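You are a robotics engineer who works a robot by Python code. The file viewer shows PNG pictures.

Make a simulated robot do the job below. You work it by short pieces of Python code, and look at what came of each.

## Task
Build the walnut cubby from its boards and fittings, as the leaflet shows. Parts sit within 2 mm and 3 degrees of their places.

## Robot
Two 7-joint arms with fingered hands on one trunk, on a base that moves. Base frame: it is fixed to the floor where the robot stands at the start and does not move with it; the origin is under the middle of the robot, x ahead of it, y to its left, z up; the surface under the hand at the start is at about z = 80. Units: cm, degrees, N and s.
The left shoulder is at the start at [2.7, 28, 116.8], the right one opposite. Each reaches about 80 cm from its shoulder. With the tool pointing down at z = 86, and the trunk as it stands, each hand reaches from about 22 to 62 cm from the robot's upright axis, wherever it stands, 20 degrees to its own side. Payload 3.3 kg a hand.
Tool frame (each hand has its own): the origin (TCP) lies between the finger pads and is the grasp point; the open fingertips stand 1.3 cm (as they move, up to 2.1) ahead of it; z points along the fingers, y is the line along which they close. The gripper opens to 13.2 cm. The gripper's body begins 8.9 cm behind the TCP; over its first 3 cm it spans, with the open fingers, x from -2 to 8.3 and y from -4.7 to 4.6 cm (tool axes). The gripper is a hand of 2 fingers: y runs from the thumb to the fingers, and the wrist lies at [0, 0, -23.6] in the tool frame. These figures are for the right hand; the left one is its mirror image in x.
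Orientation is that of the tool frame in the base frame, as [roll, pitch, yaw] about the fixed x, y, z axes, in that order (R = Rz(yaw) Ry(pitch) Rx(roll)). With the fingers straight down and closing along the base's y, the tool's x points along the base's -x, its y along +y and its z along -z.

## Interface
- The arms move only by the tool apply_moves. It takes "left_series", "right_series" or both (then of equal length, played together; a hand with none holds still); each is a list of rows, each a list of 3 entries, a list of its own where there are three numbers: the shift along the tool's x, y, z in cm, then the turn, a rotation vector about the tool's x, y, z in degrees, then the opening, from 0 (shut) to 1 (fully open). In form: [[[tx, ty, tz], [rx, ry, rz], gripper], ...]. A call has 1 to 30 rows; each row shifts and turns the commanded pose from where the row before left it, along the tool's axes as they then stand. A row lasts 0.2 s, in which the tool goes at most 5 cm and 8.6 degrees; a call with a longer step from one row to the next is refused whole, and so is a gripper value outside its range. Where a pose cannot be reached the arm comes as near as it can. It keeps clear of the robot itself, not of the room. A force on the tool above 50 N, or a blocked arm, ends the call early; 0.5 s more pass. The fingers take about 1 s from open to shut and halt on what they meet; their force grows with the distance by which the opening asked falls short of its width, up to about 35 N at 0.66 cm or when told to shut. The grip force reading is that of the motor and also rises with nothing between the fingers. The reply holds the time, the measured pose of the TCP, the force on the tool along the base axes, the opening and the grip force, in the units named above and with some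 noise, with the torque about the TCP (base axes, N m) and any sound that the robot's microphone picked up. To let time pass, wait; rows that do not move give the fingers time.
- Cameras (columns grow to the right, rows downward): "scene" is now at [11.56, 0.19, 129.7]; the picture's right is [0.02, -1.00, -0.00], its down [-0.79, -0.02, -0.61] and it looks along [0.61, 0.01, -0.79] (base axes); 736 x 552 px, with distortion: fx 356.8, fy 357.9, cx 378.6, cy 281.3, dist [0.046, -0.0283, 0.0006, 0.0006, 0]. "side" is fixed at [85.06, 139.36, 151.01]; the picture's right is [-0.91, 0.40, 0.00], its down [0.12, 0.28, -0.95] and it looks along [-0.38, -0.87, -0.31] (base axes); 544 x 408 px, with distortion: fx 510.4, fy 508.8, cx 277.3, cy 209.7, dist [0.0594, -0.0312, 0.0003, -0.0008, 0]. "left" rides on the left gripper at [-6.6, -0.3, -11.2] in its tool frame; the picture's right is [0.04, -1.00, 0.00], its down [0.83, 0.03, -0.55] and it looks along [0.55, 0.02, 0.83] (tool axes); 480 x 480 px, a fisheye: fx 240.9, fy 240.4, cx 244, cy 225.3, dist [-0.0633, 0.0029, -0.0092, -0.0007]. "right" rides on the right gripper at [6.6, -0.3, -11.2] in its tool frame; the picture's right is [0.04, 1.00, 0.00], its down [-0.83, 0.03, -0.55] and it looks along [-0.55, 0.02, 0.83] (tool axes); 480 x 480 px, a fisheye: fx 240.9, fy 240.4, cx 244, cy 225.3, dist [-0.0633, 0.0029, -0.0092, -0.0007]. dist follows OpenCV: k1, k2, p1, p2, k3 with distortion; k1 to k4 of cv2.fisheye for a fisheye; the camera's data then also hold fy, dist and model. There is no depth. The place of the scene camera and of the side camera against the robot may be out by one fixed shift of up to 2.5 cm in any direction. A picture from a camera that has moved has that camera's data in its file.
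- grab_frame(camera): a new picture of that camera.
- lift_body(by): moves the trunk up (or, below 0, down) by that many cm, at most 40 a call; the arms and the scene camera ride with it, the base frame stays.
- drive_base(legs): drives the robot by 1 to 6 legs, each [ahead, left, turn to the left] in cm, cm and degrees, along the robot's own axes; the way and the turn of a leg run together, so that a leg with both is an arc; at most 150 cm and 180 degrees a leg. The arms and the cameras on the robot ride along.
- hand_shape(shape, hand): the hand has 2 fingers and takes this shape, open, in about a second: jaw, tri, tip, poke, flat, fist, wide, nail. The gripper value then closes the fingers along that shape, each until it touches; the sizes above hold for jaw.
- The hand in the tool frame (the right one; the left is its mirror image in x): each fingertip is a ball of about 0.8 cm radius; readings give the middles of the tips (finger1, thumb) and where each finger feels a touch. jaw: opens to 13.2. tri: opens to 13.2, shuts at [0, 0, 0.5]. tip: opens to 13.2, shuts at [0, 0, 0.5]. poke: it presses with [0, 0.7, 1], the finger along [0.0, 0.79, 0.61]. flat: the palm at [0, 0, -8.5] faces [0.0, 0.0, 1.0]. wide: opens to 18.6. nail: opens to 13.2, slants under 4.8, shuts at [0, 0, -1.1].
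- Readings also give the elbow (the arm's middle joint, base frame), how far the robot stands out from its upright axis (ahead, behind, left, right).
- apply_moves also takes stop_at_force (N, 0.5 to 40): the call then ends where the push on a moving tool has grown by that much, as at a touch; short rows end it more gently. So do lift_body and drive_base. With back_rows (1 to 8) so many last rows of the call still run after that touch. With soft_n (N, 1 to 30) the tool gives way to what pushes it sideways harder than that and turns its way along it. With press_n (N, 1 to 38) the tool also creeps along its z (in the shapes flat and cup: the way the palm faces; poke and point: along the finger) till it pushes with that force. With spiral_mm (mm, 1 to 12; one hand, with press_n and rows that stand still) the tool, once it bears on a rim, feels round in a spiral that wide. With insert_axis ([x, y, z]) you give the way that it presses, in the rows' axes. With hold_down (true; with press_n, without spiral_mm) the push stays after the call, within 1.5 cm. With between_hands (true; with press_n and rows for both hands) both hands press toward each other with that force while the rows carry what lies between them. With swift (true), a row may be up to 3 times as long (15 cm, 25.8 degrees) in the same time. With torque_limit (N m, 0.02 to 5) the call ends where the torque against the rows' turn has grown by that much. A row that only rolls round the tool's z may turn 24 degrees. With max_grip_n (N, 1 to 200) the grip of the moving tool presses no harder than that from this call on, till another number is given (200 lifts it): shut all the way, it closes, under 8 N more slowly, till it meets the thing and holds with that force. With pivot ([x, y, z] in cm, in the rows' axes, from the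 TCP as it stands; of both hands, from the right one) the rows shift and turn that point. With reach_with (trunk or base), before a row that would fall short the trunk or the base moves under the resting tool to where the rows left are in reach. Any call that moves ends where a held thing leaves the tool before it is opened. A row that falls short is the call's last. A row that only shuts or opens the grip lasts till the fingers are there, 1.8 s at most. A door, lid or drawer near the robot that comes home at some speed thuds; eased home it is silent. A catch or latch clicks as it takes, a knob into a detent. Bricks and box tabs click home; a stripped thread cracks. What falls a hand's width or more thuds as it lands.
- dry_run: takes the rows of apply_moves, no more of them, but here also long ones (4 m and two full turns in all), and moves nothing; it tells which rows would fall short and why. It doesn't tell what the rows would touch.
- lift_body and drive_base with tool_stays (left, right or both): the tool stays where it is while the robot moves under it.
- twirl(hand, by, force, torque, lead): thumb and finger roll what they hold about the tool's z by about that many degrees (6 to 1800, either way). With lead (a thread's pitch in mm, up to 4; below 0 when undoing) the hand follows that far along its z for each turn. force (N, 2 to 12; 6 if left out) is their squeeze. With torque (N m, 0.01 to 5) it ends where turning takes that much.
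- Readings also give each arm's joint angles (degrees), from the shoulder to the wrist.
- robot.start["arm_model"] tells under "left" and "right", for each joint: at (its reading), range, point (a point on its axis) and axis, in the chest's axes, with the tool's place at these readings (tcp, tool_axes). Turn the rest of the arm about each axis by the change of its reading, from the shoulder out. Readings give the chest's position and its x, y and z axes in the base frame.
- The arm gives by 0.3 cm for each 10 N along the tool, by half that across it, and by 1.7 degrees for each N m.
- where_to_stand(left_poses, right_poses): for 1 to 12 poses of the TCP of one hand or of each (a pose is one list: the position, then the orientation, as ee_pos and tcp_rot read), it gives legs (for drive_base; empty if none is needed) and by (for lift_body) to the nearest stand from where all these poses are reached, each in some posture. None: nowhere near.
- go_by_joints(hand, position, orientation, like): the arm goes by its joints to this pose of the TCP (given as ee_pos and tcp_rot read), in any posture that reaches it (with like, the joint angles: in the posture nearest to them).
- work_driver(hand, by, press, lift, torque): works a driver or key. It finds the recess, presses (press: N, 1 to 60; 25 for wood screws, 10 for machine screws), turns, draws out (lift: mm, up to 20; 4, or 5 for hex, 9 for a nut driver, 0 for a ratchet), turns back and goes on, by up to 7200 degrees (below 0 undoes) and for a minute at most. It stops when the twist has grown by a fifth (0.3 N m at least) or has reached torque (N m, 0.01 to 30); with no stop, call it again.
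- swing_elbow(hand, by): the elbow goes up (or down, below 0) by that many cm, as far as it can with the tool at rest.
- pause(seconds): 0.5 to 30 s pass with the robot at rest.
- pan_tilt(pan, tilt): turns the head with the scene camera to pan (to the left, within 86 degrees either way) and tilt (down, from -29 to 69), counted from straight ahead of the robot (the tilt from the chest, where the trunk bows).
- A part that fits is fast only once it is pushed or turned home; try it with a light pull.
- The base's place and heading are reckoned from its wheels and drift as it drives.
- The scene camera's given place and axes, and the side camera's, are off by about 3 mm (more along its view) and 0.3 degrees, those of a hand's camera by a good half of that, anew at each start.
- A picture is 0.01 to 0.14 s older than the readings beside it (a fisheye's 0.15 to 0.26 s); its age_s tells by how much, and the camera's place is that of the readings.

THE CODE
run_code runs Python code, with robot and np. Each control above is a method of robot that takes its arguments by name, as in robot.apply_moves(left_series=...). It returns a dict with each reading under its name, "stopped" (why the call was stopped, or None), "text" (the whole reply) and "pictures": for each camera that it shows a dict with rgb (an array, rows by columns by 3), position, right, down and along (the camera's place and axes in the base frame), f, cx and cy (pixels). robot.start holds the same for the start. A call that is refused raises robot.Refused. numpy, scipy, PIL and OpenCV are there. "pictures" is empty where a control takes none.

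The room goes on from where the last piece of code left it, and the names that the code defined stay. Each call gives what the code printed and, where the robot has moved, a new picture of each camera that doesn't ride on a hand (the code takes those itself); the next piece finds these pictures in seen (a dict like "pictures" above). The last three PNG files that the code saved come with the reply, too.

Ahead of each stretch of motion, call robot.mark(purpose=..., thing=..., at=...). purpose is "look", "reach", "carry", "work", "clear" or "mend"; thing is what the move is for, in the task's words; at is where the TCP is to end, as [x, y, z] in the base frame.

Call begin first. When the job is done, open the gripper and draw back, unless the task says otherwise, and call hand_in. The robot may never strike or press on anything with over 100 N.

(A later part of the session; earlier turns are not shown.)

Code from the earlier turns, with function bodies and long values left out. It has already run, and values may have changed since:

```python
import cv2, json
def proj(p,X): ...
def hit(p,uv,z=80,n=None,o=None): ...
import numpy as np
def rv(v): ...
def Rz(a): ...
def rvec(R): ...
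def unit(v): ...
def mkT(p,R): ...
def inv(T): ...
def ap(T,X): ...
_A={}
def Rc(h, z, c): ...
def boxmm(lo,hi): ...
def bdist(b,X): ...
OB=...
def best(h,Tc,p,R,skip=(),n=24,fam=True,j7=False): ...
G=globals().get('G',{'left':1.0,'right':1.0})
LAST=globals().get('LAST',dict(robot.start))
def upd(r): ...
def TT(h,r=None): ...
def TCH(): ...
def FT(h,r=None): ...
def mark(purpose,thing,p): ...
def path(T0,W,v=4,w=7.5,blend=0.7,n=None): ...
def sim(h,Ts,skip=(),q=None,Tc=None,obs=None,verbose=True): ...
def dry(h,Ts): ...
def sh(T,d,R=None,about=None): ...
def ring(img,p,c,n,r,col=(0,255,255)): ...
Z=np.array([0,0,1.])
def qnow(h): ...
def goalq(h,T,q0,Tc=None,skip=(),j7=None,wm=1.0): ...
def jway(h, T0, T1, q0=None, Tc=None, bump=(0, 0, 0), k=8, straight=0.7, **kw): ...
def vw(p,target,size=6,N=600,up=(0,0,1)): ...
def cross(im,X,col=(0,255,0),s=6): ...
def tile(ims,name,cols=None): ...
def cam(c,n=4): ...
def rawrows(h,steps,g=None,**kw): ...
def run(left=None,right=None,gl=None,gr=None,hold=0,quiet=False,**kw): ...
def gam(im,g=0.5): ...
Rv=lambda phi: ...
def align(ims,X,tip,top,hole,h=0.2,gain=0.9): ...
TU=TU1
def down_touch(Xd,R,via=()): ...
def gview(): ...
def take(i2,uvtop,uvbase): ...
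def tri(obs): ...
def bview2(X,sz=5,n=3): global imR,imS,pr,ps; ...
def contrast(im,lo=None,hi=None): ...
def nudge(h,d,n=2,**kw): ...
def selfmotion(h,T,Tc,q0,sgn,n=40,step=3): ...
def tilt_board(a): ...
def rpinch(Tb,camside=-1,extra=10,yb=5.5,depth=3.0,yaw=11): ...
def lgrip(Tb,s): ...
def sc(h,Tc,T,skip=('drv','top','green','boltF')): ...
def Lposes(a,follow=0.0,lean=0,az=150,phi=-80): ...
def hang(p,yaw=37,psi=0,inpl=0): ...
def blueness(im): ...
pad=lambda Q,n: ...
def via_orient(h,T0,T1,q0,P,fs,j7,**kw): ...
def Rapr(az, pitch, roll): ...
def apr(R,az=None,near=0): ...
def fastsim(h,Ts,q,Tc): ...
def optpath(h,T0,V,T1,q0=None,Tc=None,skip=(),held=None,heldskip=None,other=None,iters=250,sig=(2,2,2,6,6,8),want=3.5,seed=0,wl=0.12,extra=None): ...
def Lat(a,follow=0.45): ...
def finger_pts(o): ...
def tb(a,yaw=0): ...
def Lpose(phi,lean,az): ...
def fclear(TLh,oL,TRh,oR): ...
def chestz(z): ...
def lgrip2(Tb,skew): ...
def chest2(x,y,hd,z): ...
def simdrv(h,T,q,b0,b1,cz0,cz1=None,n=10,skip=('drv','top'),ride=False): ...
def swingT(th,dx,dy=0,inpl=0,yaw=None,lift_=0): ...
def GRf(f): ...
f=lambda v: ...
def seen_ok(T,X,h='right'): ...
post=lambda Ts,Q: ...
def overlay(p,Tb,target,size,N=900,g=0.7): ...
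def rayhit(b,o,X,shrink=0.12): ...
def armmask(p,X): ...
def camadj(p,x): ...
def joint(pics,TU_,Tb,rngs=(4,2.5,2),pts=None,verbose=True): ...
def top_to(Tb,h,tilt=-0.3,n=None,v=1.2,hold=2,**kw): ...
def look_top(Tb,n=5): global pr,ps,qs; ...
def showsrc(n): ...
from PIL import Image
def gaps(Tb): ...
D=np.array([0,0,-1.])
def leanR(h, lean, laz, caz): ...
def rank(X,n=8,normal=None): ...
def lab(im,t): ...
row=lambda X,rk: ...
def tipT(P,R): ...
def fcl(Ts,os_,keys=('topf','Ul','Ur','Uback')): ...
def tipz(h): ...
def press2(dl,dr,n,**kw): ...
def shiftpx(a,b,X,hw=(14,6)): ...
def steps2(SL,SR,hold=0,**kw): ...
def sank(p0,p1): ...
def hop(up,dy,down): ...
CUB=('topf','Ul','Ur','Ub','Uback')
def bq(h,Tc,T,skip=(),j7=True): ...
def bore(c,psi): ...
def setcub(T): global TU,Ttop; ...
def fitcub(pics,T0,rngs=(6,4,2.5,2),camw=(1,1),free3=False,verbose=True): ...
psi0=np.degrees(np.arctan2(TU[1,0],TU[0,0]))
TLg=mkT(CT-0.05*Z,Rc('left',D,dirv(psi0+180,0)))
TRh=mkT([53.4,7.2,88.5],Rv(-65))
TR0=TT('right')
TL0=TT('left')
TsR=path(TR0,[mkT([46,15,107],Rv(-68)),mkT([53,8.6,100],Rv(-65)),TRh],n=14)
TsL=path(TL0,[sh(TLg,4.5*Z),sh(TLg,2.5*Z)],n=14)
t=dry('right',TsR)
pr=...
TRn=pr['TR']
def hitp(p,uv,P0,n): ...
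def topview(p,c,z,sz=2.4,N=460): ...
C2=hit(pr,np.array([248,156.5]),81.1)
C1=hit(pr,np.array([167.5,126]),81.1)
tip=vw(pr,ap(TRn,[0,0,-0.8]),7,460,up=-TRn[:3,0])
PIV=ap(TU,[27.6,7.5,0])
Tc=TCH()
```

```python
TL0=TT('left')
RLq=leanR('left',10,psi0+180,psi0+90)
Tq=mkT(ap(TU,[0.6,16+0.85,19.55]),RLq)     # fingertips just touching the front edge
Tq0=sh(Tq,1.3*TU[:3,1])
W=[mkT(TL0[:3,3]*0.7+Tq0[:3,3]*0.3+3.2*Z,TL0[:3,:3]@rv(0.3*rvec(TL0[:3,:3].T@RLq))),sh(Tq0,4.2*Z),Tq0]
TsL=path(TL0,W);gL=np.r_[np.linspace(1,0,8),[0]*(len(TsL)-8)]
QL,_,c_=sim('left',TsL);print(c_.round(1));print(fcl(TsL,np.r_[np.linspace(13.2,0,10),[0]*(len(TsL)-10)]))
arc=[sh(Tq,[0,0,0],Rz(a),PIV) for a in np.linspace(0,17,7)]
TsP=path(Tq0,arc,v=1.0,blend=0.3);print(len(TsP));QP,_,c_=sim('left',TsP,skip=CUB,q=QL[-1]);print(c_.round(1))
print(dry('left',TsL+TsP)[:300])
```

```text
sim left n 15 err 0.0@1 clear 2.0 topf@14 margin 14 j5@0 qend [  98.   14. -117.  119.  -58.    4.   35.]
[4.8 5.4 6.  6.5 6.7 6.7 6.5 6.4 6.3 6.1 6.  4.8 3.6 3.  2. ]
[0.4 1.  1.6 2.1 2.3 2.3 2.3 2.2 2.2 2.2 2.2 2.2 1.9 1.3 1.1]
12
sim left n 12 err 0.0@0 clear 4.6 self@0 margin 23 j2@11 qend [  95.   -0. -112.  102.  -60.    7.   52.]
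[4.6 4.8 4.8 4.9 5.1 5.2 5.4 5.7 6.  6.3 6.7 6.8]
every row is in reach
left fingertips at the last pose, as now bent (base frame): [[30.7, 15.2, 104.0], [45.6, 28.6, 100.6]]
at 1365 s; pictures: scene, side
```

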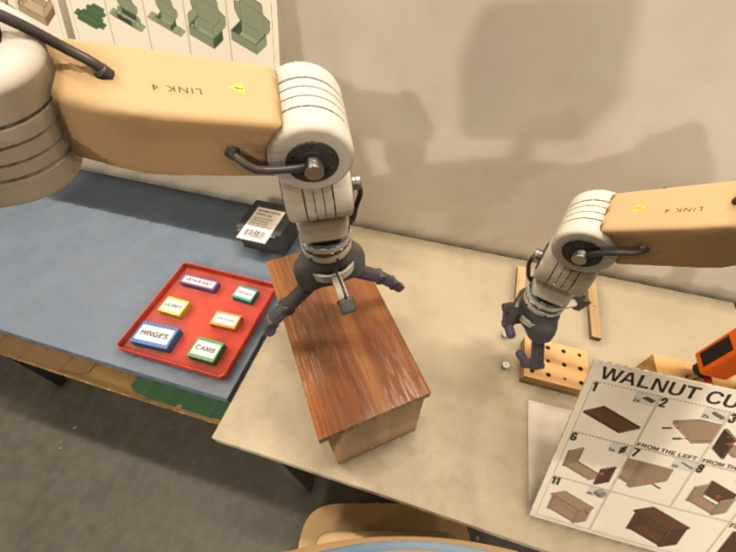

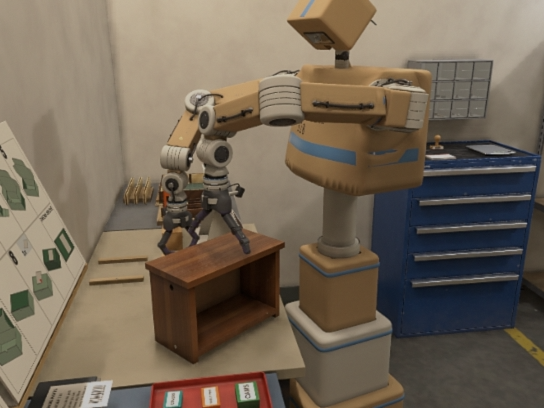

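```python
gL=np.r_[[1,1,1],np.linspace(0.8,0,5),[0]*(len(TsL)-8)]
mark('reach','cubby',Tq0[:3,3])
r=run(left=TsL,gl=gL)
if not r['stopped']:
    mark('work','cubby',arc[-1][:3,3])
    TsP=path(TT('left'),arc,v=1.0,blend=0.3)
    r=run(left=TsP,stop_at_force=7.5,hold=1)
ps=cam('scene',5);pl=cam('left',3)
Tn,_=fitcub([ps,pl],sh(TU,[0,0,0],Rz(17),PIV),rngs=(10,6,4,2.5,2),camw=(3,3))
```

```text
t 1369.3 stopped: None chest z 137.33 {}
  left p [ 27.6   37.82 100.95] z [-0.148, -0.107, -0.983] y [-0.785, -0.592, 0.182] F [-0.2 -0.2  0.6] M [0.02 0.04 0.03] open 6.15 gf 0.1 tips [[0.07, 3.37, 0.49], [0.06, -4.38, 0.46]] q [98, 14, -116, 118, -59, 4, 35]
t 1374.0 stopped: None chest z 137.17 {'left_touch': [None, [0.75, -1.79, -1.17]]}
  left p [ 32.08  29.31 100.8 ] z [-0.103, -0.142, -0.985] y [-0.58, -0.796, 0.175] F [-2.8  0.2  0.9] M [ 0.01 -0.01  0.01] open 0.02 gf 34.7 tips [[0.0, 0.36, 0.5], [0.11, -0.6, 0.29]] q [95, 0, -112, 102, -60, 6, 52]
n 245 mad 0.10 centre [46.54 34.11] yaw 53.05 d [-0.26 -0.39 -0.85] cams [[-0.06, -0.39, 0.03, 0.76, -0.12, 0.08], [0.06, 0.39, -0.02, 0.03, -0.08, -0.1]]
at 1374 s; pictures: scene, side
```

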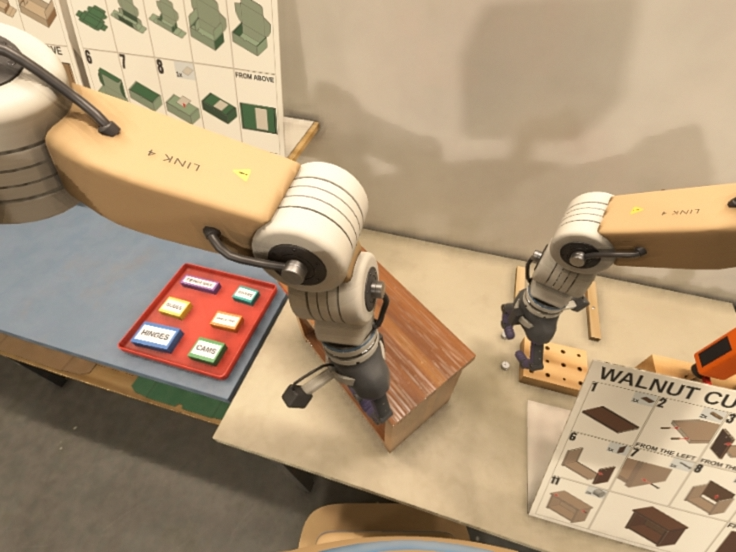

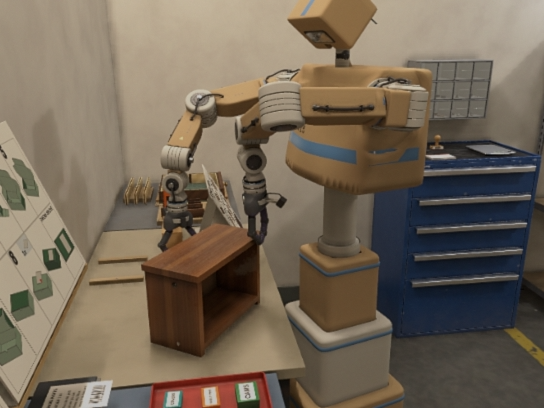

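```python
Tn,_=fitcub([ps],Tn,camw=(3,3));setcub(sh(Tn,[0.3,0.1,0]))
def nail_pts(o):
    t=o/2+0.8;K=np.array([[0,t,-1.13],[0,t+1.95,-2.08],[0,5.55-(2.4-o)*0.25,-4.78],[0,2.6,-9.4]]);P=[];r=[]
    for a,b,ra,rb in ((0,1,0.8,1.0),(1,2,1.0,1.1),(2,3,1.15,1.1)):
        for s in np.linspace(0,1,5): P.append(K[a]*(1-s)+K[b]*s);r.append(ra*(1-s)+rb*s)
    P=np.array(P);return np.vstack([P,P*[1,-1,1]]),np.r_[r,r]
def ncl(T,o,keys): 
    P,rr=nail_pts(o);return min(float((bdist(OB[k],ap(T,P))-rr).min()) for k in keys)
C2=np.array([53.44,6.72,81.1]);C1=np.array([60.75,7.03,81.1])
OB['batten']=boxmm([64.7,3.2,80],[80,5.6,81.2]);OB['cam1']=boxmm(C1-[.75,.75,1.1],C1+[.75,.75,0]);OB['cam2']=boxmm(C2-[.75,.75,1.1],C2+[.75,.75,0])
for nm,C,oth in (('cam2',C2,('cam1',)),('cam1',C1,())):
    print(nm,[(phi,round(ncl(mkT([C[0],C[1],80.3],Rv(phi)),2.4,('block','batten')+oth),1)) for phi in range(-120,31,10)])
```

```text
n 122 mad 0.13 centre [46.7  34.55] yaw 52.79 d [ 0.16  0.44 -0.26] cams [[-0.0, -0.0, 0.11, 0.86, -0.14, 0.0]]
cam2 [(-120, -0.1), (-110, 0.5), (-100, 1.3), (-90, 1.9), (-80, 1.6), (-70, 1.0), (-60, 0.3), (-50, -0.3), (-40, -1.0), (-30, -1.4), (-20, -1.6), (-10, -1.8), (0, -1.8), (10, -1.8), (20, -1.6), (30, -1.4)]
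cam1 [(-120, 0.3), (-110, 0.2), (-100, 0.4), (-90, 0.8), (-80, 1.4), (-70, 0.8), (-60, 0.1), (-50, -0.4), (-40, -1.0), (-30, -1.1), (-20, -1.3), (-10, -0.9), (0, -0.1), (10, 0.6), (20, 1.1), (30, 1.3)]
at 1374 s; pictures: none, as the robot has not moved
```

```python
TL0=TT('left');TR0=TT('right')
RLh=leanR('left',14,-15,165);TLh=tipT(ap(TU,[19,8,20.4])+2.0*Z,RLh)
W=[sh(TL0,1.0*TU[:3,1]+1.5*Z),sh(TL0,1.0*TU[:3,1]+4.5*Z+1.5*TU[:3,0]),sh(TLh,2*Z),TLh]
TsL=path(TL0,W);QL,_,c_=sim('left',TsL);print(fcl(TsL,0))
TRa=mkT([53.44,6.68,82.2],Rv(-70));TsR=path(TR0,[TRa],n=len(TsL));_=sim('right',TsR,skip=('table','cam2','block','cam1'))
mark('reach','cam',TRa[:3,3])
r=run(left=TsL,right=TsR,gr=0.185,hold=2)
pr=cam('right',6);ps=cam('scene',5)
def cam_fit(p,C,n=Z,r=0.73,rng=4):
    # bright top face: centroid in its own plane
    a=unit(np.cross(n,[0.3,0.5,0.8]));b=np.cross(n,a);C=np.array(C,float)
    for it in range(3):
        g=np.linspace(-1.1,1.1,111);U,V=np.meshgrid(g,g);X=C+U[...,None]*a+V[...,None]*b
        uv=proj(p,X.reshape(-1,3)).reshape(111,111,2).astype(np.float32);im=cv2.remap(p['rgb'].astype(np.float32),uv[...,0],uv[...,1],cv2.INTER_LINEAR)[...,2]
        rr=np.hypot(U,V);th=(np.median(im[rr<0.55])+np.median(im[rr>0.95]))/2;m=(im>th).astype(np.uint8)
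        m=cv2.morphologyEx(m,cv2.MORPH_CLOSE,np.ones((1,1),np.uint8));k=(np.hypot(*np.meshgrid(np.arange(-37,38),np.arange(-37,38)))<=r/0.02).astype(np.float32)
        sc_=cv2.filter2D(m.astype(np.float32)-0.5,-1,k,borderType=cv2.BORDER_CONSTANT);w=np.clip(sc_-(sc_.max()-25),0,None)
        C=C+a*(w*U).sum()/w.sum()+b*(w*V).sum()/w.sum()
    return C
Cn=cam_fit(pr,C2);print('cam',Cn.round(2),'in tool',ap(inv(pr['TR']),Cn).round(2),'scene',cam_fit(ps,C2).round(2))
im=vw(pr,ap(pr['TR'],[0,0,0.3]),7,700,up=pr['TR'][:3,0])
for t in LAST['right_fingertips']: cross(im,ap(pr['TR'],t),(0,255,0))
ring(im['rgb'],im,Cn,Z,0.73,(255,0,255))
tile([gam(im,0.8),topview(pr,Cn,81.1,2.4,700)],'a.png')
```

```text
sim left n 9 err 0.0@6 clear 2.7 topf@0 margin 22 j5@2 qend [  99.    5. -116.   79.  -57.    3.   47.]
[0.1 1.4 2.2 2.6 2.7 2.9 2.8 1.9 1.2]
sim right n 9 err 0.0@8 clear 4.7 leaf@8 margin 17 j3@8 qend [  72.   10. -130.   51.  -44.   10.  -44.]
t 1376.4 stopped: None chest z 137.38 {'left_mean force': [-0.46, 0.03, -0.52], 'right_mean force': [0.09, 0.27, -0.06]}
  left p [ 50.29  39.13 104.15] z [0.239, -0.064, -0.969] y [-0.259, -0.966, 0.0] F [-0.6  0.5  0.7] M [ 0.   -0.01 -0.01] open 0.02 gf 35.2 tips [[0.0, 0.36, 0.5], [0.11, -0.6, 0.29]] q [99, 6, -115, 81, -58, 2, 48]
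  right p [53.6   6.63 82.37] z [-0.003, -0.007, -1.0] y [-0.938, -0.347, 0.005] F [-0.   1.   0.1] M [ 0.03 -0.    0.02] open 2.37 gf 0.1 tips [[0.04, 1.96, -1.17], [0.07, -2.03, -1.1]] q [71, 11, -126, 51, -48, 7, -47]
cam [53.6   6.62 81.1 ] in tool [ 0.01 -0.    1.27] scene [53.67  6.73 81.1 ]
at 1376 s; pictures: scene, side, a.png
```

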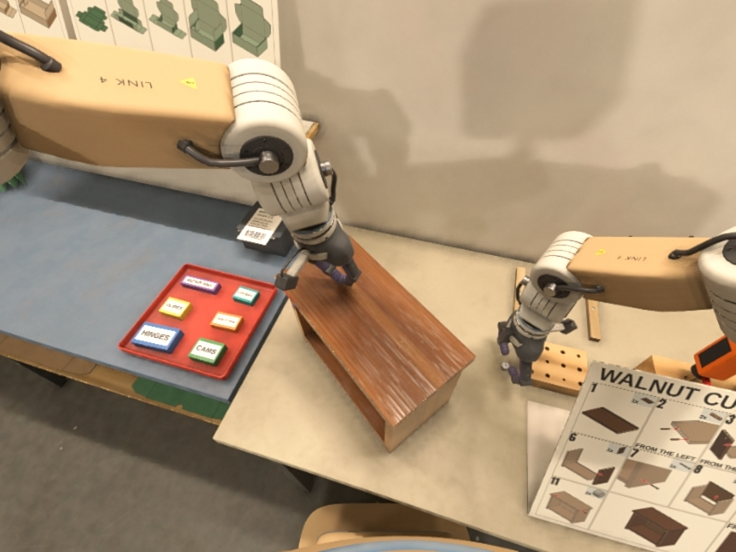

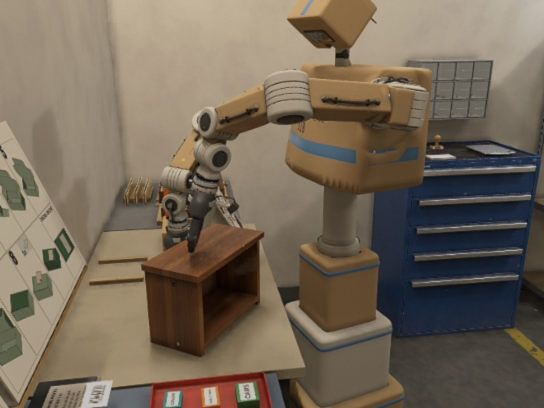

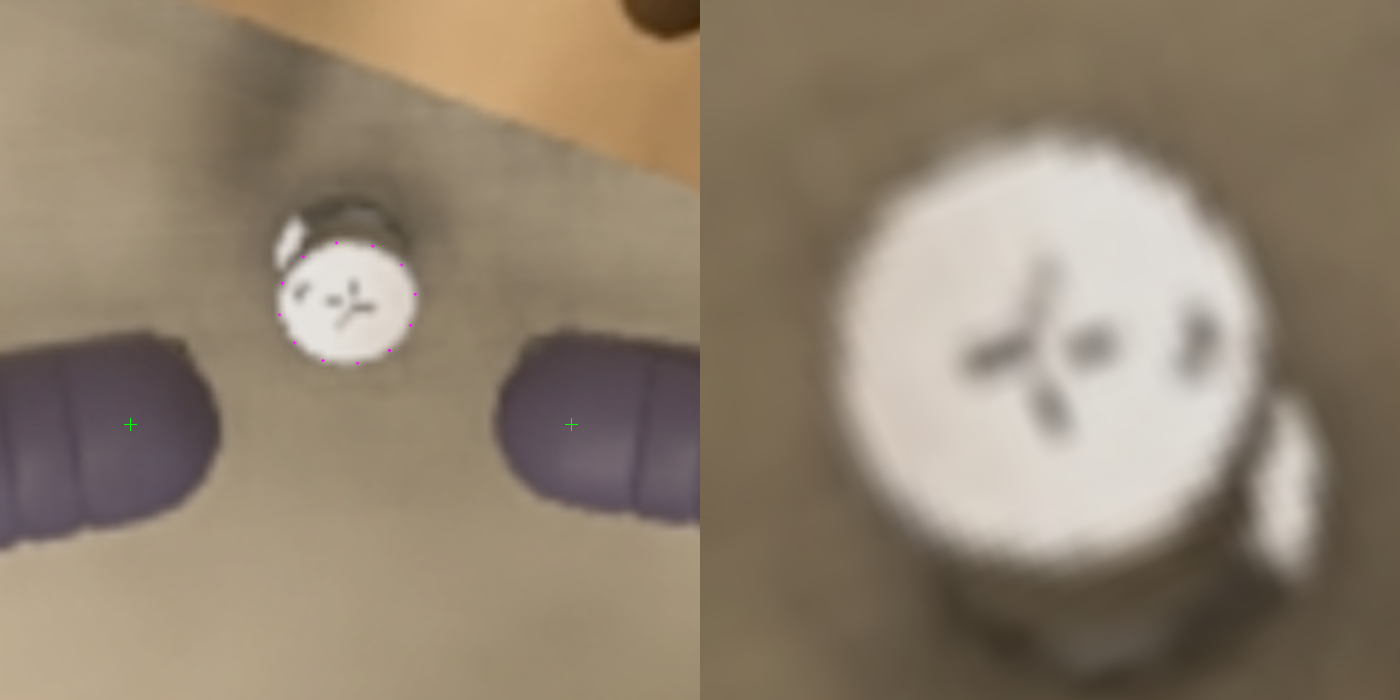

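```python
r=rawrows('right',[[0,0,0.5]]*3+[[0,0,0.2]]*2+[[0,0,0.1]]*10,stop_at_force=2.5)
T=TT('right');print(T[:3,3].round(2),FT('right'),r['stopped'],LAST['right_touch'] if 'right_touch' in r else None,LAST['right_fingertips'])
pr=cam('right',6);ps=cam('scene',5)
Cn=cam_fit(pr,Cn);print('cam',Cn.round(2),'in tool',ap(inv(pr['TR']),Cn).round(2))
im=vw(pr,ap(pr['TR'],[0,0,-0.5]),7,700,up=pr['TR'][:3,0])
for t in LAST['right_fingertips']: cross(im,ap(pr['TR'],t),(0,255,0))
tile([gam(im,0.6),gam(vw(ps,Cn,10,700),0.8)],'a.png')
```

```text
[53.6   6.83 79.65] (array([ 0.32, -0.55,  1.8 ]), array([ 0.  ,  0.  , -0.01])) stopped in row 14 (right hand): the force on the tool changed by as much as was asked; the commanded pose now lies on the row's line, as far along as the tool got [[-0.23, 1.78, -0.29], [0.02, -2.08, -0.33]] [[0.04, 1.96, -1.17], [0.07, -2.03, -1.1]]
cam [53.51  6.76 81.1 ] in tool [ 0.04  0.12 -1.45]
at 1380 s; pictures: scene, side, a.png
```

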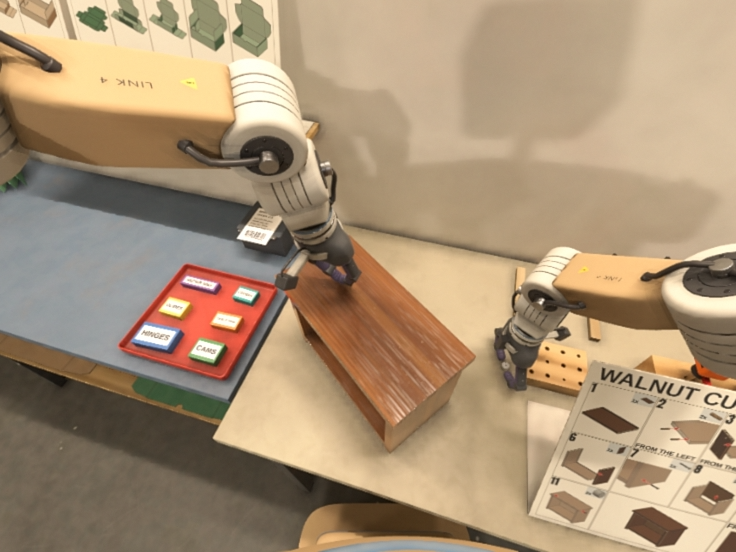

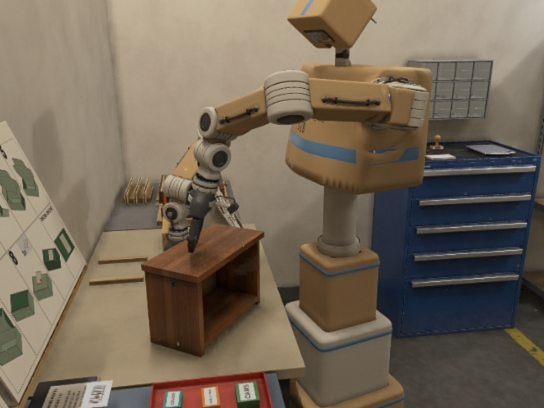

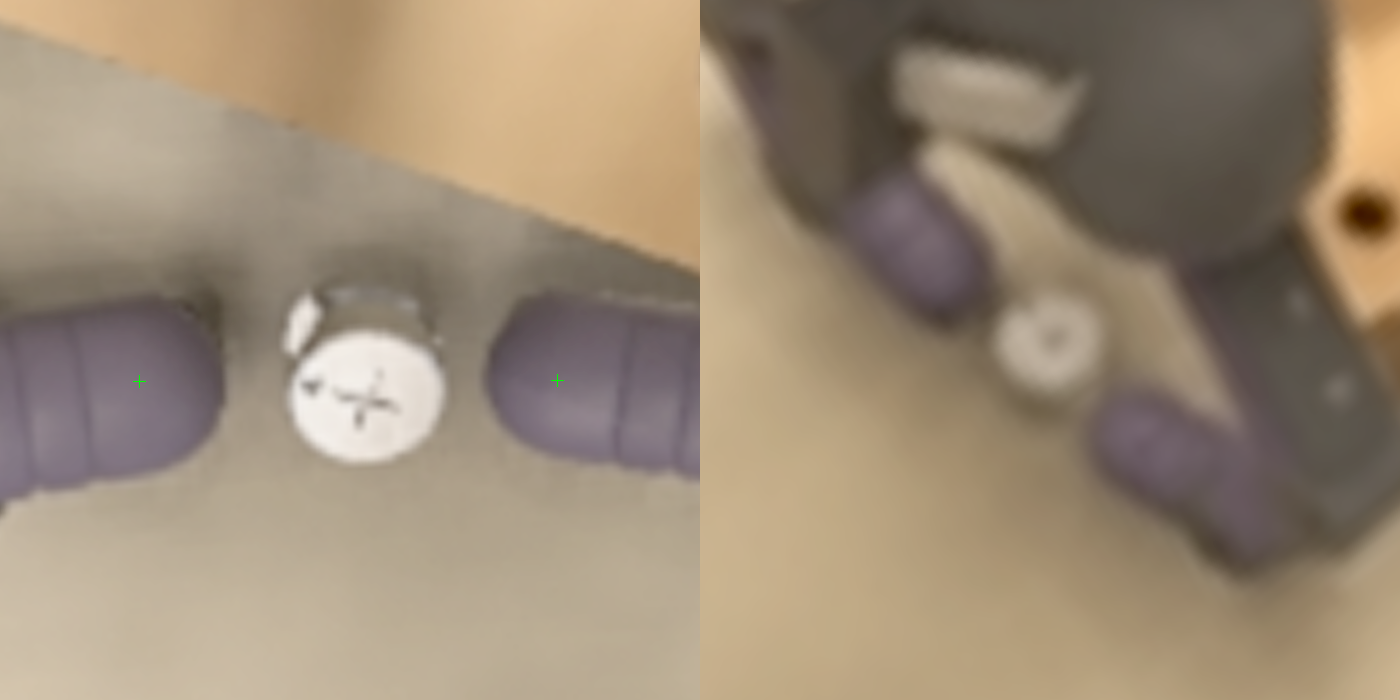

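```python
r=rawrows('right',[[0,0,-0.08],[0,0,0],[0,0,0]],g=0.0,max_grip_n=5)
T=TT('right');print(T[:3,3].round(2),FT('right'),r['stopped'],r.get('right_touch'),LAST['right_fingertips'],LAST['right_opening'],LAST['right_grip_force'])
pr=cam('right',6)
Cn=cam_fit(pr,Cn);print('cam',Cn.round(2),'in tool',ap(inv(pr['TR']),Cn).round(2))
im=vw(pr,ap(pr['TR'],[0,0,-0.8]),4.5,700,up=pr['TR'][:3,0])
for t in LAST['right_fingertips']: cross(im,ap(pr['TR'],t),(0,255,0))
tile([gam(im,0.6)],'a.png')
```

```text
[53.58  6.61 79.69] (array([0.27, 0.16, 0.2 ]), array([ 0.  ,  0.  , -0.05])) None [[-0.01, 0.6, -1.12], [0.01, -0.84, -1.24]] [[0.0, 1.18, -1.11], [-0.02, -1.36, -1.17]] 0.99 4.9
cam [53.66  6.61 81.1 ] in tool [ 0.03 -0.07 -1.41]
at 1381 s; pictures: scene, side, a.png
```

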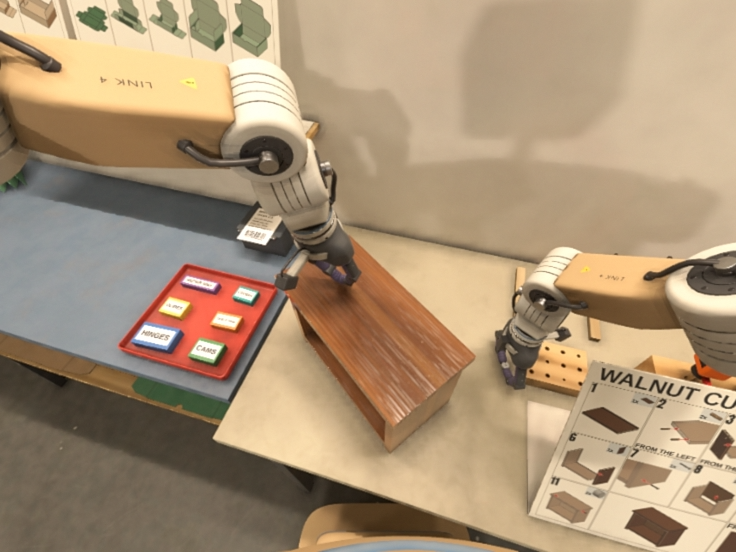

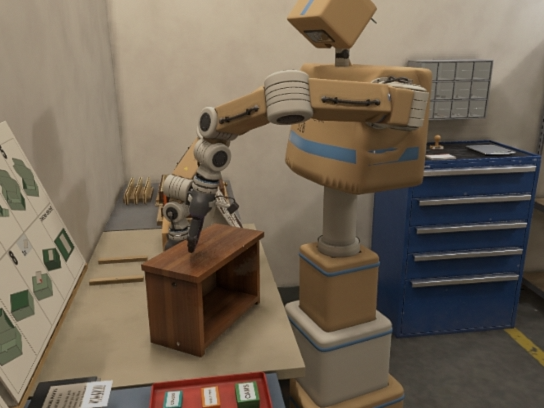

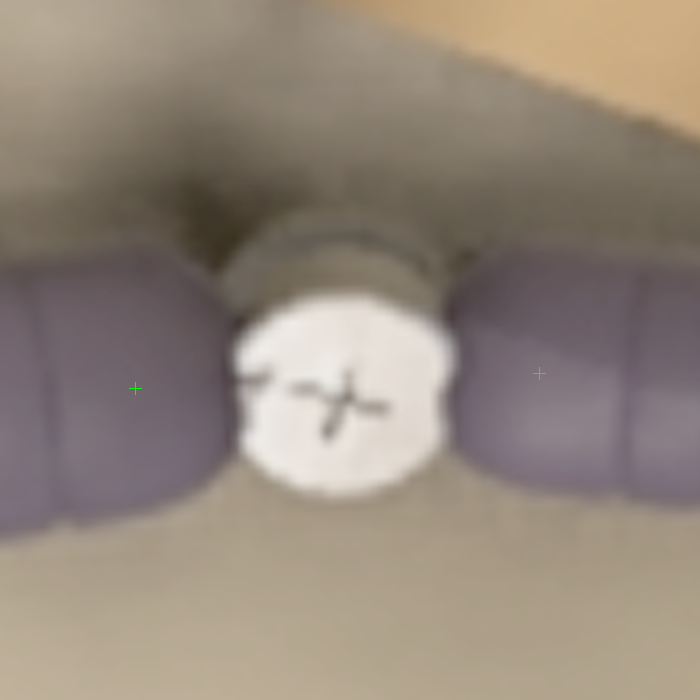

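```python
TR0=TT('right');P2=np.array([54.0,11.5,79.72])
W=[sh(TR0,0.7*Z),mkT([53.8,9.6,80.6],Rv(-92)),mkT(P2+0.8*Z,Rv(-135)),mkT(P2+0.25*Z,Rv(-135))]
Ts=path(TR0,W,v=1.5,w=7);Q,_,c_=sim('right',Ts,skip=('table','cam2','cam1','block','batten'));print([round(ncl(T,1.0,('block','cam1')+CUB),1) for T in Ts])
mark('carry','cam',P2)
r=run(right=Ts,hold=1)
if not r['stopped']:
    pr=cam('right',4);Cn=cam_fit(pr,ap(pr['TR'],[0.03,-0.07,-1.41]));print('in tool',ap(inv(pr['TR']),Cn).round(2))
    tile([gam(vw(pr,ap(pr['TR'],[0,0,-0.8]),4.5,700,up=pr['TR'][:3,0]),0.7)],'a.png')
```

```text
sim right n 12 err 0.0@9 clear 4.7 leaf@0 margin 5 j3@11 qend [  60.   -9. -142.   15.  -42.   29.   20.]
[1.1, 1.9, 2.5, 2.6, 2.7, 2.6, 2.6, 2.7, 2.8, 2.9, 2.9, 2.8]
t 1384.5 stopped: None chest z 137.49 {'right_touch': [[0.04, 0.62, -1.18], [-0.01, -0.75, -1.2]]}
  right p [54.06 11.72 79.99] z [-0.004, 0.004, -1.0] y [-0.708, 0.706, 0.005] F [-0.4  0.1 -0.3] M [-0.01 -0.01  0.  ] open 0.99 gf 5.4 tips [[0.0, 1.18, -1.11], [-0.02, -1.36, -1.17]] q [60, -8, -136, 15, -46, 26, 15]
in tool [ 0.05 -0.05 -1.41]
at 1384 s; pictures: scene, side, a.png
```

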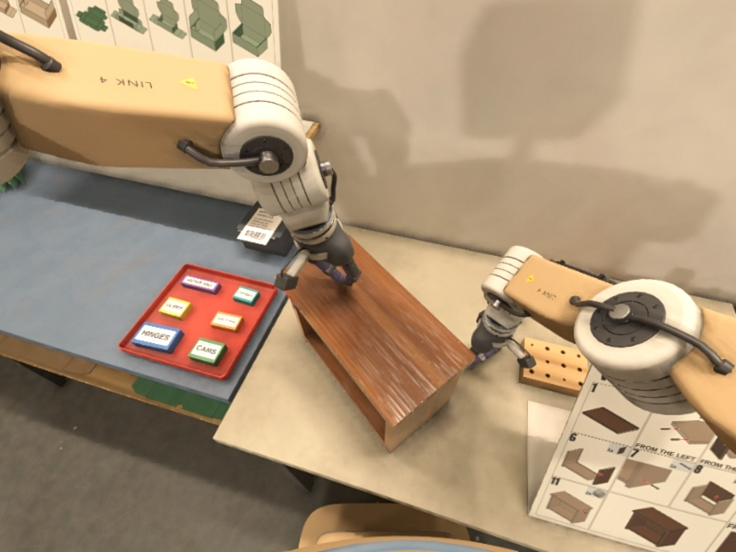

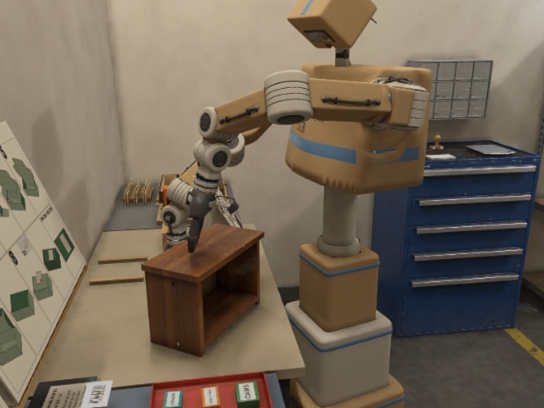

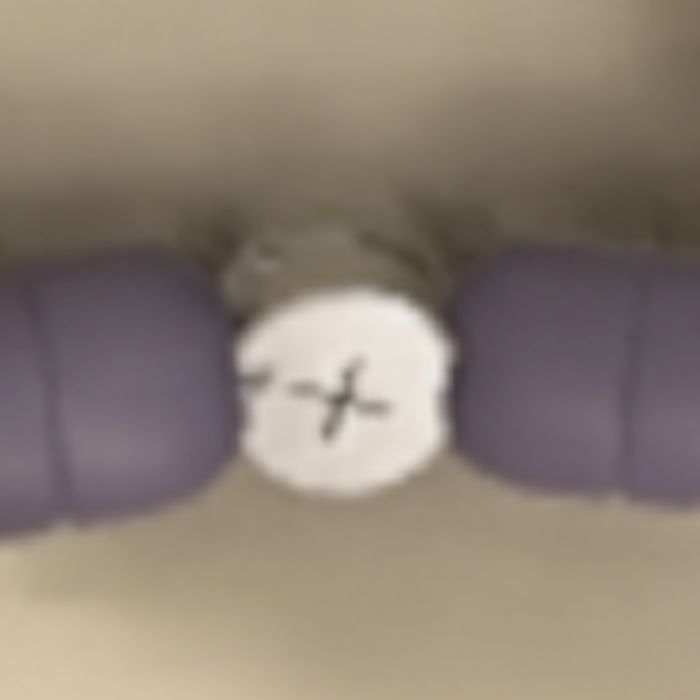

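```python
TR0=TT('right');Tg=mkT([53.5,11.2,79.68],Rv(-135))
r=run(right=[sh(TR0,[-0.3,-0.28,-0.03]),sh(Tg,0.17*Z),sh(Tg,0.06*Z),Tg],stop_at_force=2,hold=1,quiet=True);print(TT('right')[:3,3].round(2),FT('right')[0].round(1),r['stopped'])
if TT('right')[2,3]<79.8:
    r=rawrows('right',[[0,0,0]],g=0.19)
    TR0=TT('right');Tg=mkT([TR0[0,3],TR0[1,3],80.45],Rv(-61))
    mark('reach','cam',Tg[:3,3])
    r=run(right=path(TR0,[mkT([TR0[0,3],TR0[1,3],80.45],Rv(-120)),Tg],w=8.3),hold=1)
    pr=cam('right',6);Cn=cam_fit(pr,[TR0[0,3],TR0[1,3],81.1]);print('cam',Cn.round(2),'in tool',ap(inv(pr['TR']),Cn).round(2))
    im=vw(pr,ap(pr['TR'],[0,0,-0.8]),5,700,up=pr['TR'][:3,0])
    for t in LAST['right_fingertips']: cross(im,ap(pr['TR'],t),(0,255,0))
    tile([gam(im,0.7),topview(pr,Cn,81.1,2.4,700)],'a.png')
```

```text
[53.38 11.11 79.79] [-0.2 -0.2  0.5] None
t 1390.8 stopped: None chest z 137.53 {}
  right p [53.39 11.03 80.34] z [-0.0, 0.004, -1.0] y [-0.876, -0.482, -0.002] F [-0.2  0.1  0. ] M [ 0.   -0.02 -0.01] open 2.39 gf 0.1 tips [[-0.01, 2.11, -1.1], [-0.04, -2.23, -1.27]] q [65, -1, -128, 32, -47, 14, -58]
cam [53.48 10.93 81.1 ] in tool [ 0.13 -0.04 -0.76]
at 1391 s; pictures: scene, side, a.png
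```

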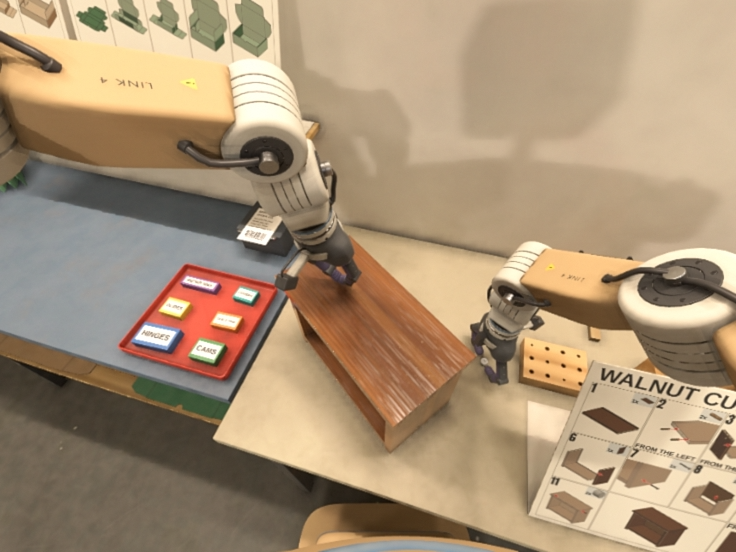

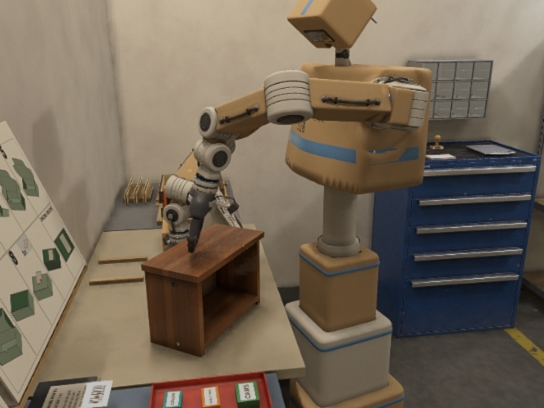

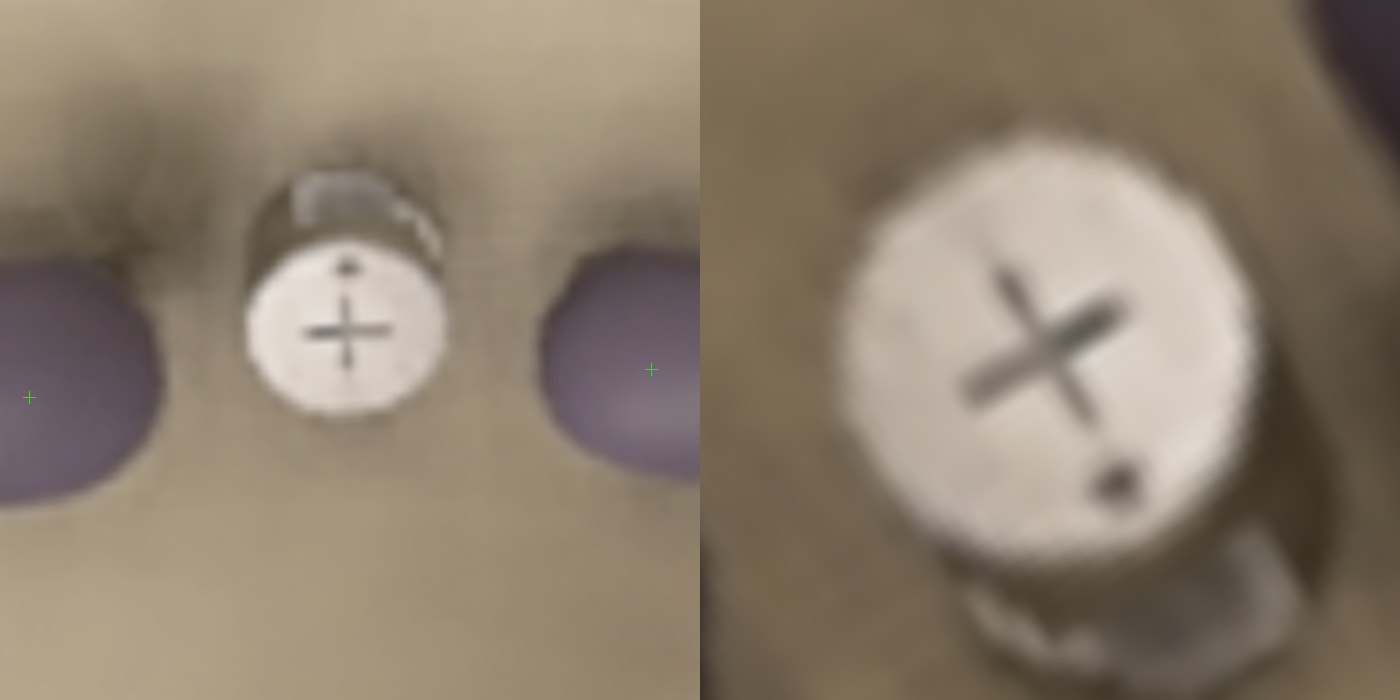

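```python
r=rawrows('right',[[0.06,0,0.15],[0.04,0,0.12],[0,0,0]])
def camlook(C,show=True,sz=4.5):
    global pr
    pr=cam('right',6);T=pr['TR'];Cn=cam_fit(pr,C);print('TCP',T[:3,3].round(2),'cam in tool',ap(inv(T),Cn).round(2),'lean',(T[:3,:3].T@D).round(3))
    if show:
        im=vw(pr,ap(T,[0,0,-0.8]),sz,700,up=T[:3,0])
        for t in LAST['right_fingertips']: cross(im,ap(T,t),(0,255,0))
        ring(im['rgb'],im,Cn,Z,0.73,(255,0,255));tile([gam(im,0.7)],'a.png')
    return Cn
Cn=camlook(Cn)
```

```text
TCP [53.43 10.98 80.09] cam in tool [ 0.08  0.01 -1.01] lean [ 0. -0.  1.]
at 1391 s; pictures: scene, side, a.png
```

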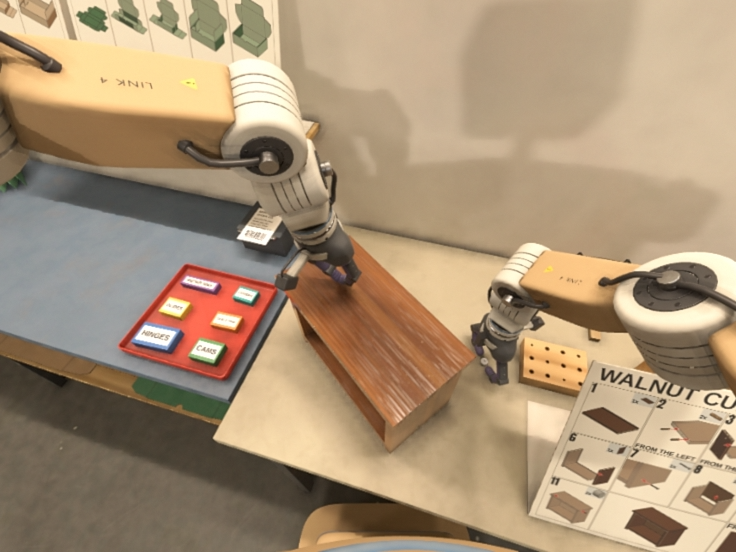

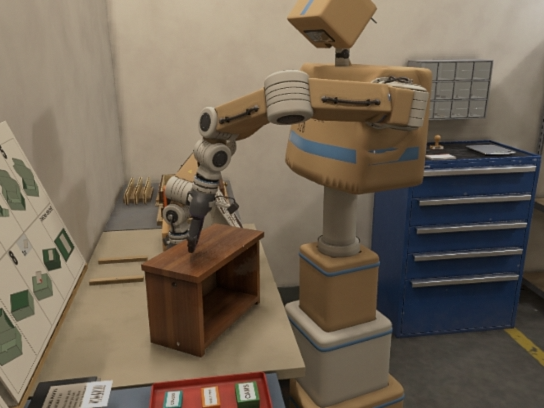

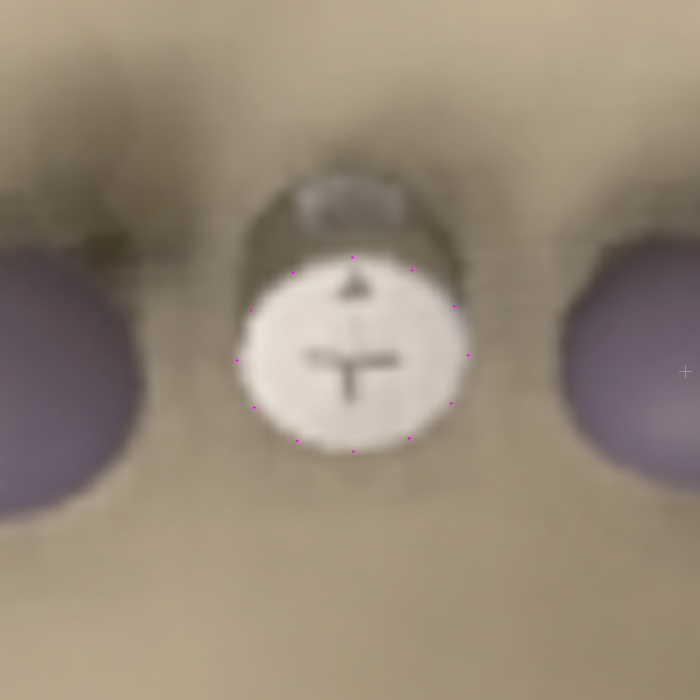

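```python
r=rawrows('right',[[0.03,0,0.02],[0,0,0],[0,0,0]],g=0.0,max_grip_n=4)
def gripinfo(r): print('p',TT('right')[:3,3].round(2),'F',FT('right')[0].round(1),r['stopped'],'touch',r.get('right_touch'),'tips',LAST['right_fingertips'],'open',LAST['right_opening'],'gf',LAST['right_grip_force'])
gripinfo(r)
def heldcam(z=-1.01,show=None):
    global pr
    pr=cam('right',5);T=pr['TR'];Cn=cam_fit(pr,ap(T,[0.03,0,z]),n=-T[:3,2]);c=ap(inv(T),Cn);print('   held cam top in tool (at z=%.2f)'%z,c.round(3))
    im=vw(pr,ap(T,[0,0,-0.8]),4.0,700,up=T[:3,0]);return gam(im,0.7)
i1=heldcam()
mark('carry','cam',ap(TU,[-1.6,8.5,16.3]))
r=rawrows('right',[[0,0,-0.3],[0,0,-0.3],[0,0,0],[0,0,0]]);gripinfo(r)
i2=heldcam();tile([i1,i2],'a.png')
```

```text
p [53.45 11.   80.1 ] F [-0.8  0.  -0.5] None touch [[-0.02, 0.62, -1.09], [0.02, -0.81, -1.12]] tips [[-0.03, 1.23, -1.12], [0.02, -1.35, -1.2]] open 1.11 gf 3.5
   held cam top in tool (at z=-1.01) [-0.03 -0.08 -1.01]
p [53.51 10.93 80.71] F [ 0.1 -0.4 -0.7] None touch [[0.03, 0.62, -1.11], [-0.01, -0.85, -1.14]] tips [[-0.03, 1.23, -1.12], [0.02, -1.35, -1.2]] open 1.1 gf 4.1
   held cam top in tool (at z=-1.01) [-0.01 -0.06 -1.01]
at 1394 s; pictures: scene, side, a.png
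```

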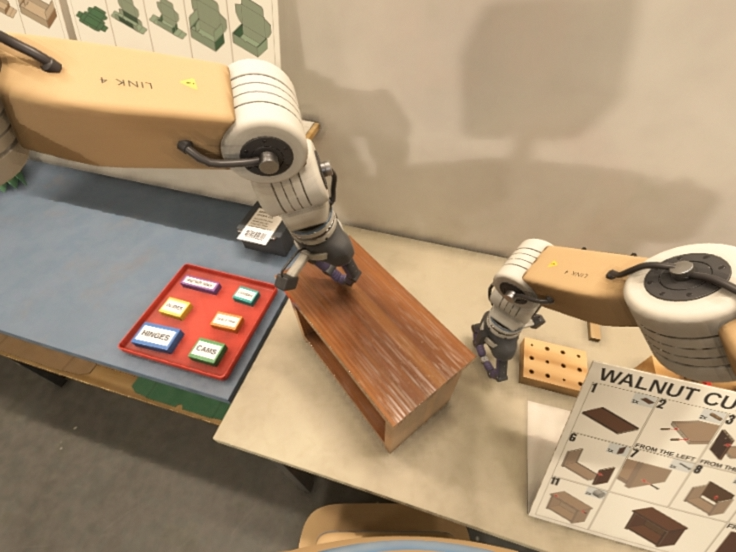

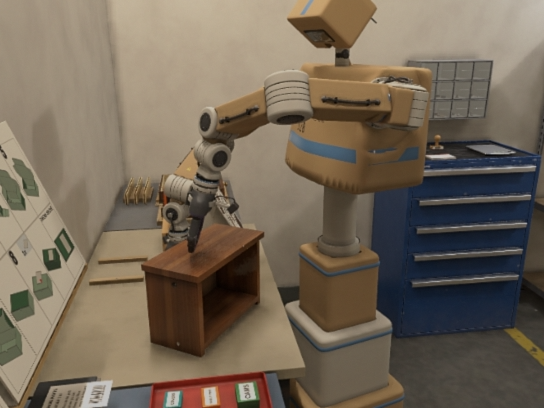

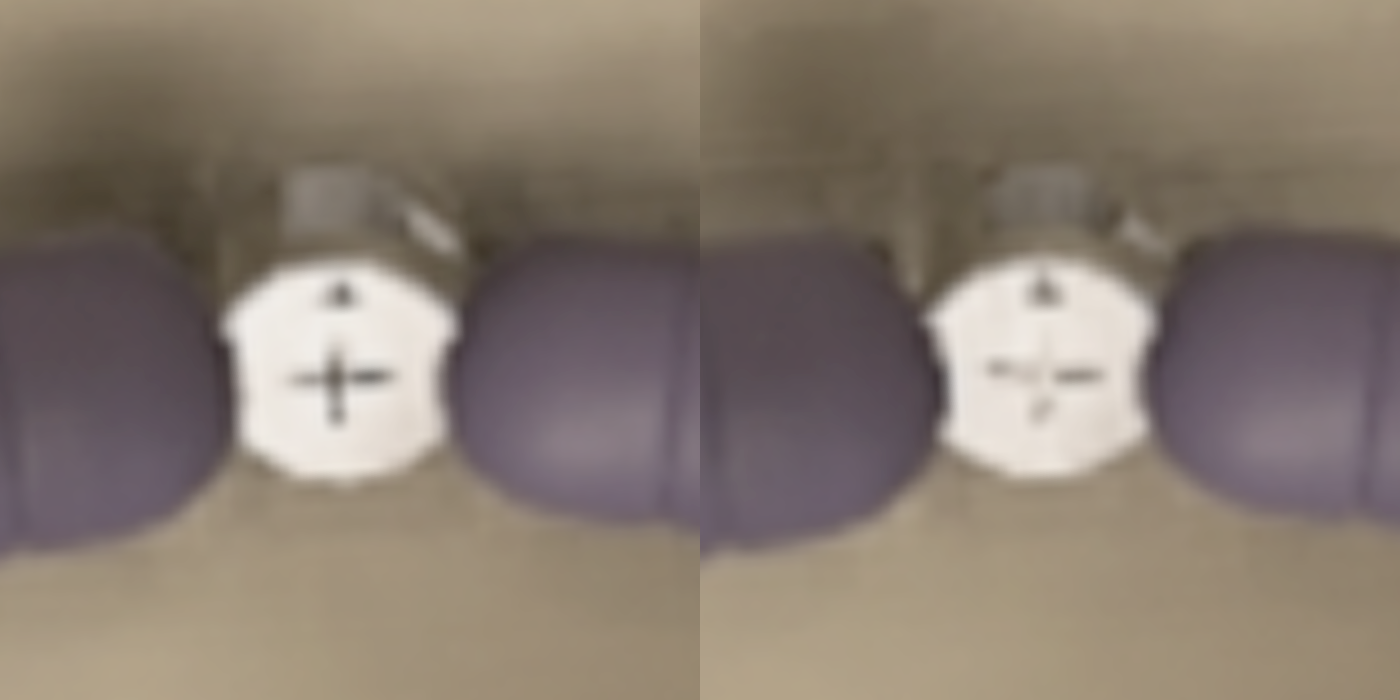

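```python
ps=cam('scene',5);Tn,_=fitcub([ps],TU,camw=(3,3))
def borepose(TU_,side=0):
    return (ap(TU_,[-1.6,8.5,16.3]),TU_[:3,0]) if side==0 else (ap(TU_,[28.4,8.5,16.3]),-TU_[:3,0])
B,dB=borepose(TU);Tpre=mkT(B-3.0*dB,Rc('right',dB,Z));TR0=TT('right');q0=qnow('right')
print(B,goalq('right',Tpre,q0,skip=(),j7=110).round())
res=[]
for bump in ((0,-4,8),(-3,-4,10),(2,-2,10),(-4,-2,14),(0,0,14),(3,-4,6)):
  for st in (0.4,0.7,1.0):
    W=[sh(TR0,4*Z)]+jway('right',sh(TR0,4*Z),sh(Tpre,-2*dB),bump=bump,straight=st,j7=110,k=6)+[Tpre]
    Ts=path(TR0,W,w=8);Q,E,c=sim('right',Ts,skip=('table','cam2','cam1','batten'),verbose=False);A=_A['right'];m=np.minimum(Q-A['lo'],A['hi']-Q)
    fc=min(ncl(T,1.1,CUB+('leaf','sup1')) for T in Ts[:-3])
    res.append((round(min(m[3:].min()/4,c[2:].min(),fc)-E.max()*5,1),bump,st,len(Ts),c[2:].min().round(1),round(fc,1),m[3:].min().round(),Q[-1].round().tolist(),W))
res.sort(key=lambda r:-r[0])
for r_ in res[:6]: print(r_[:-1])
```

```text
n 177 mad 0.23 centre [47.84 35.35] yaw 51.87 d [ 0.84  0.7  -0.93] cams [[-0.0, -0.0, -0.82, 1.2, -1.17, 0.0]]
[37.53 23.   97.5 ] [  4.  31. -91.  92.  55.  15. 116.]
(np.float64(0.1), (-4, -2, 14), 0.4, 33, np.float64(0.1), 1.6, np.float64(24.0), [-11.0, 29.0, -64.0, 95.0, 31.0, 22.0, 105.0])
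(np.float64(-0.1), (0, 0, 14), 0.7, 33, np.float64(0.0), -0.1, np.float64(29.0), [-14.0, 28.0, -59.0, 96.0, 26.0, 22.0, 102.0])
(np.float64(-0.7), (0, 0, 14), 1.0, 33, np.float64(-0.7), 2.2, np.float64(27.0), [-13.0, 28.0, -60.0, 95.0, 27.0, 22.0, 103.0])
(np.float64(-0.9), (0, 0, 14), 0.4, 33, np.float64(0.5), -0.9, np.float64(29.0), [-15.0, 27.0, -57.0, 96.0, 24.0, 23.0, 101.0])
(np.float64(-1.2), (-4, -2, 14), 0.7, 33, np.float64(-1.2), 3.2, np.float64(24.0), [-9.0, 30.0, -68.0, 95.0, 35.0, 21.0, 106.0])
(np.float64(-1.7), (-4, -2, 14), 1.0, 33, np.float64(-1.7), 0.7, np.float64(25.0), [-7.0, 30.0, -71.0, 94.0, 38.0, 20.0, 108.0])
at 1394 s; pictures: none, as the robot has not moved
```

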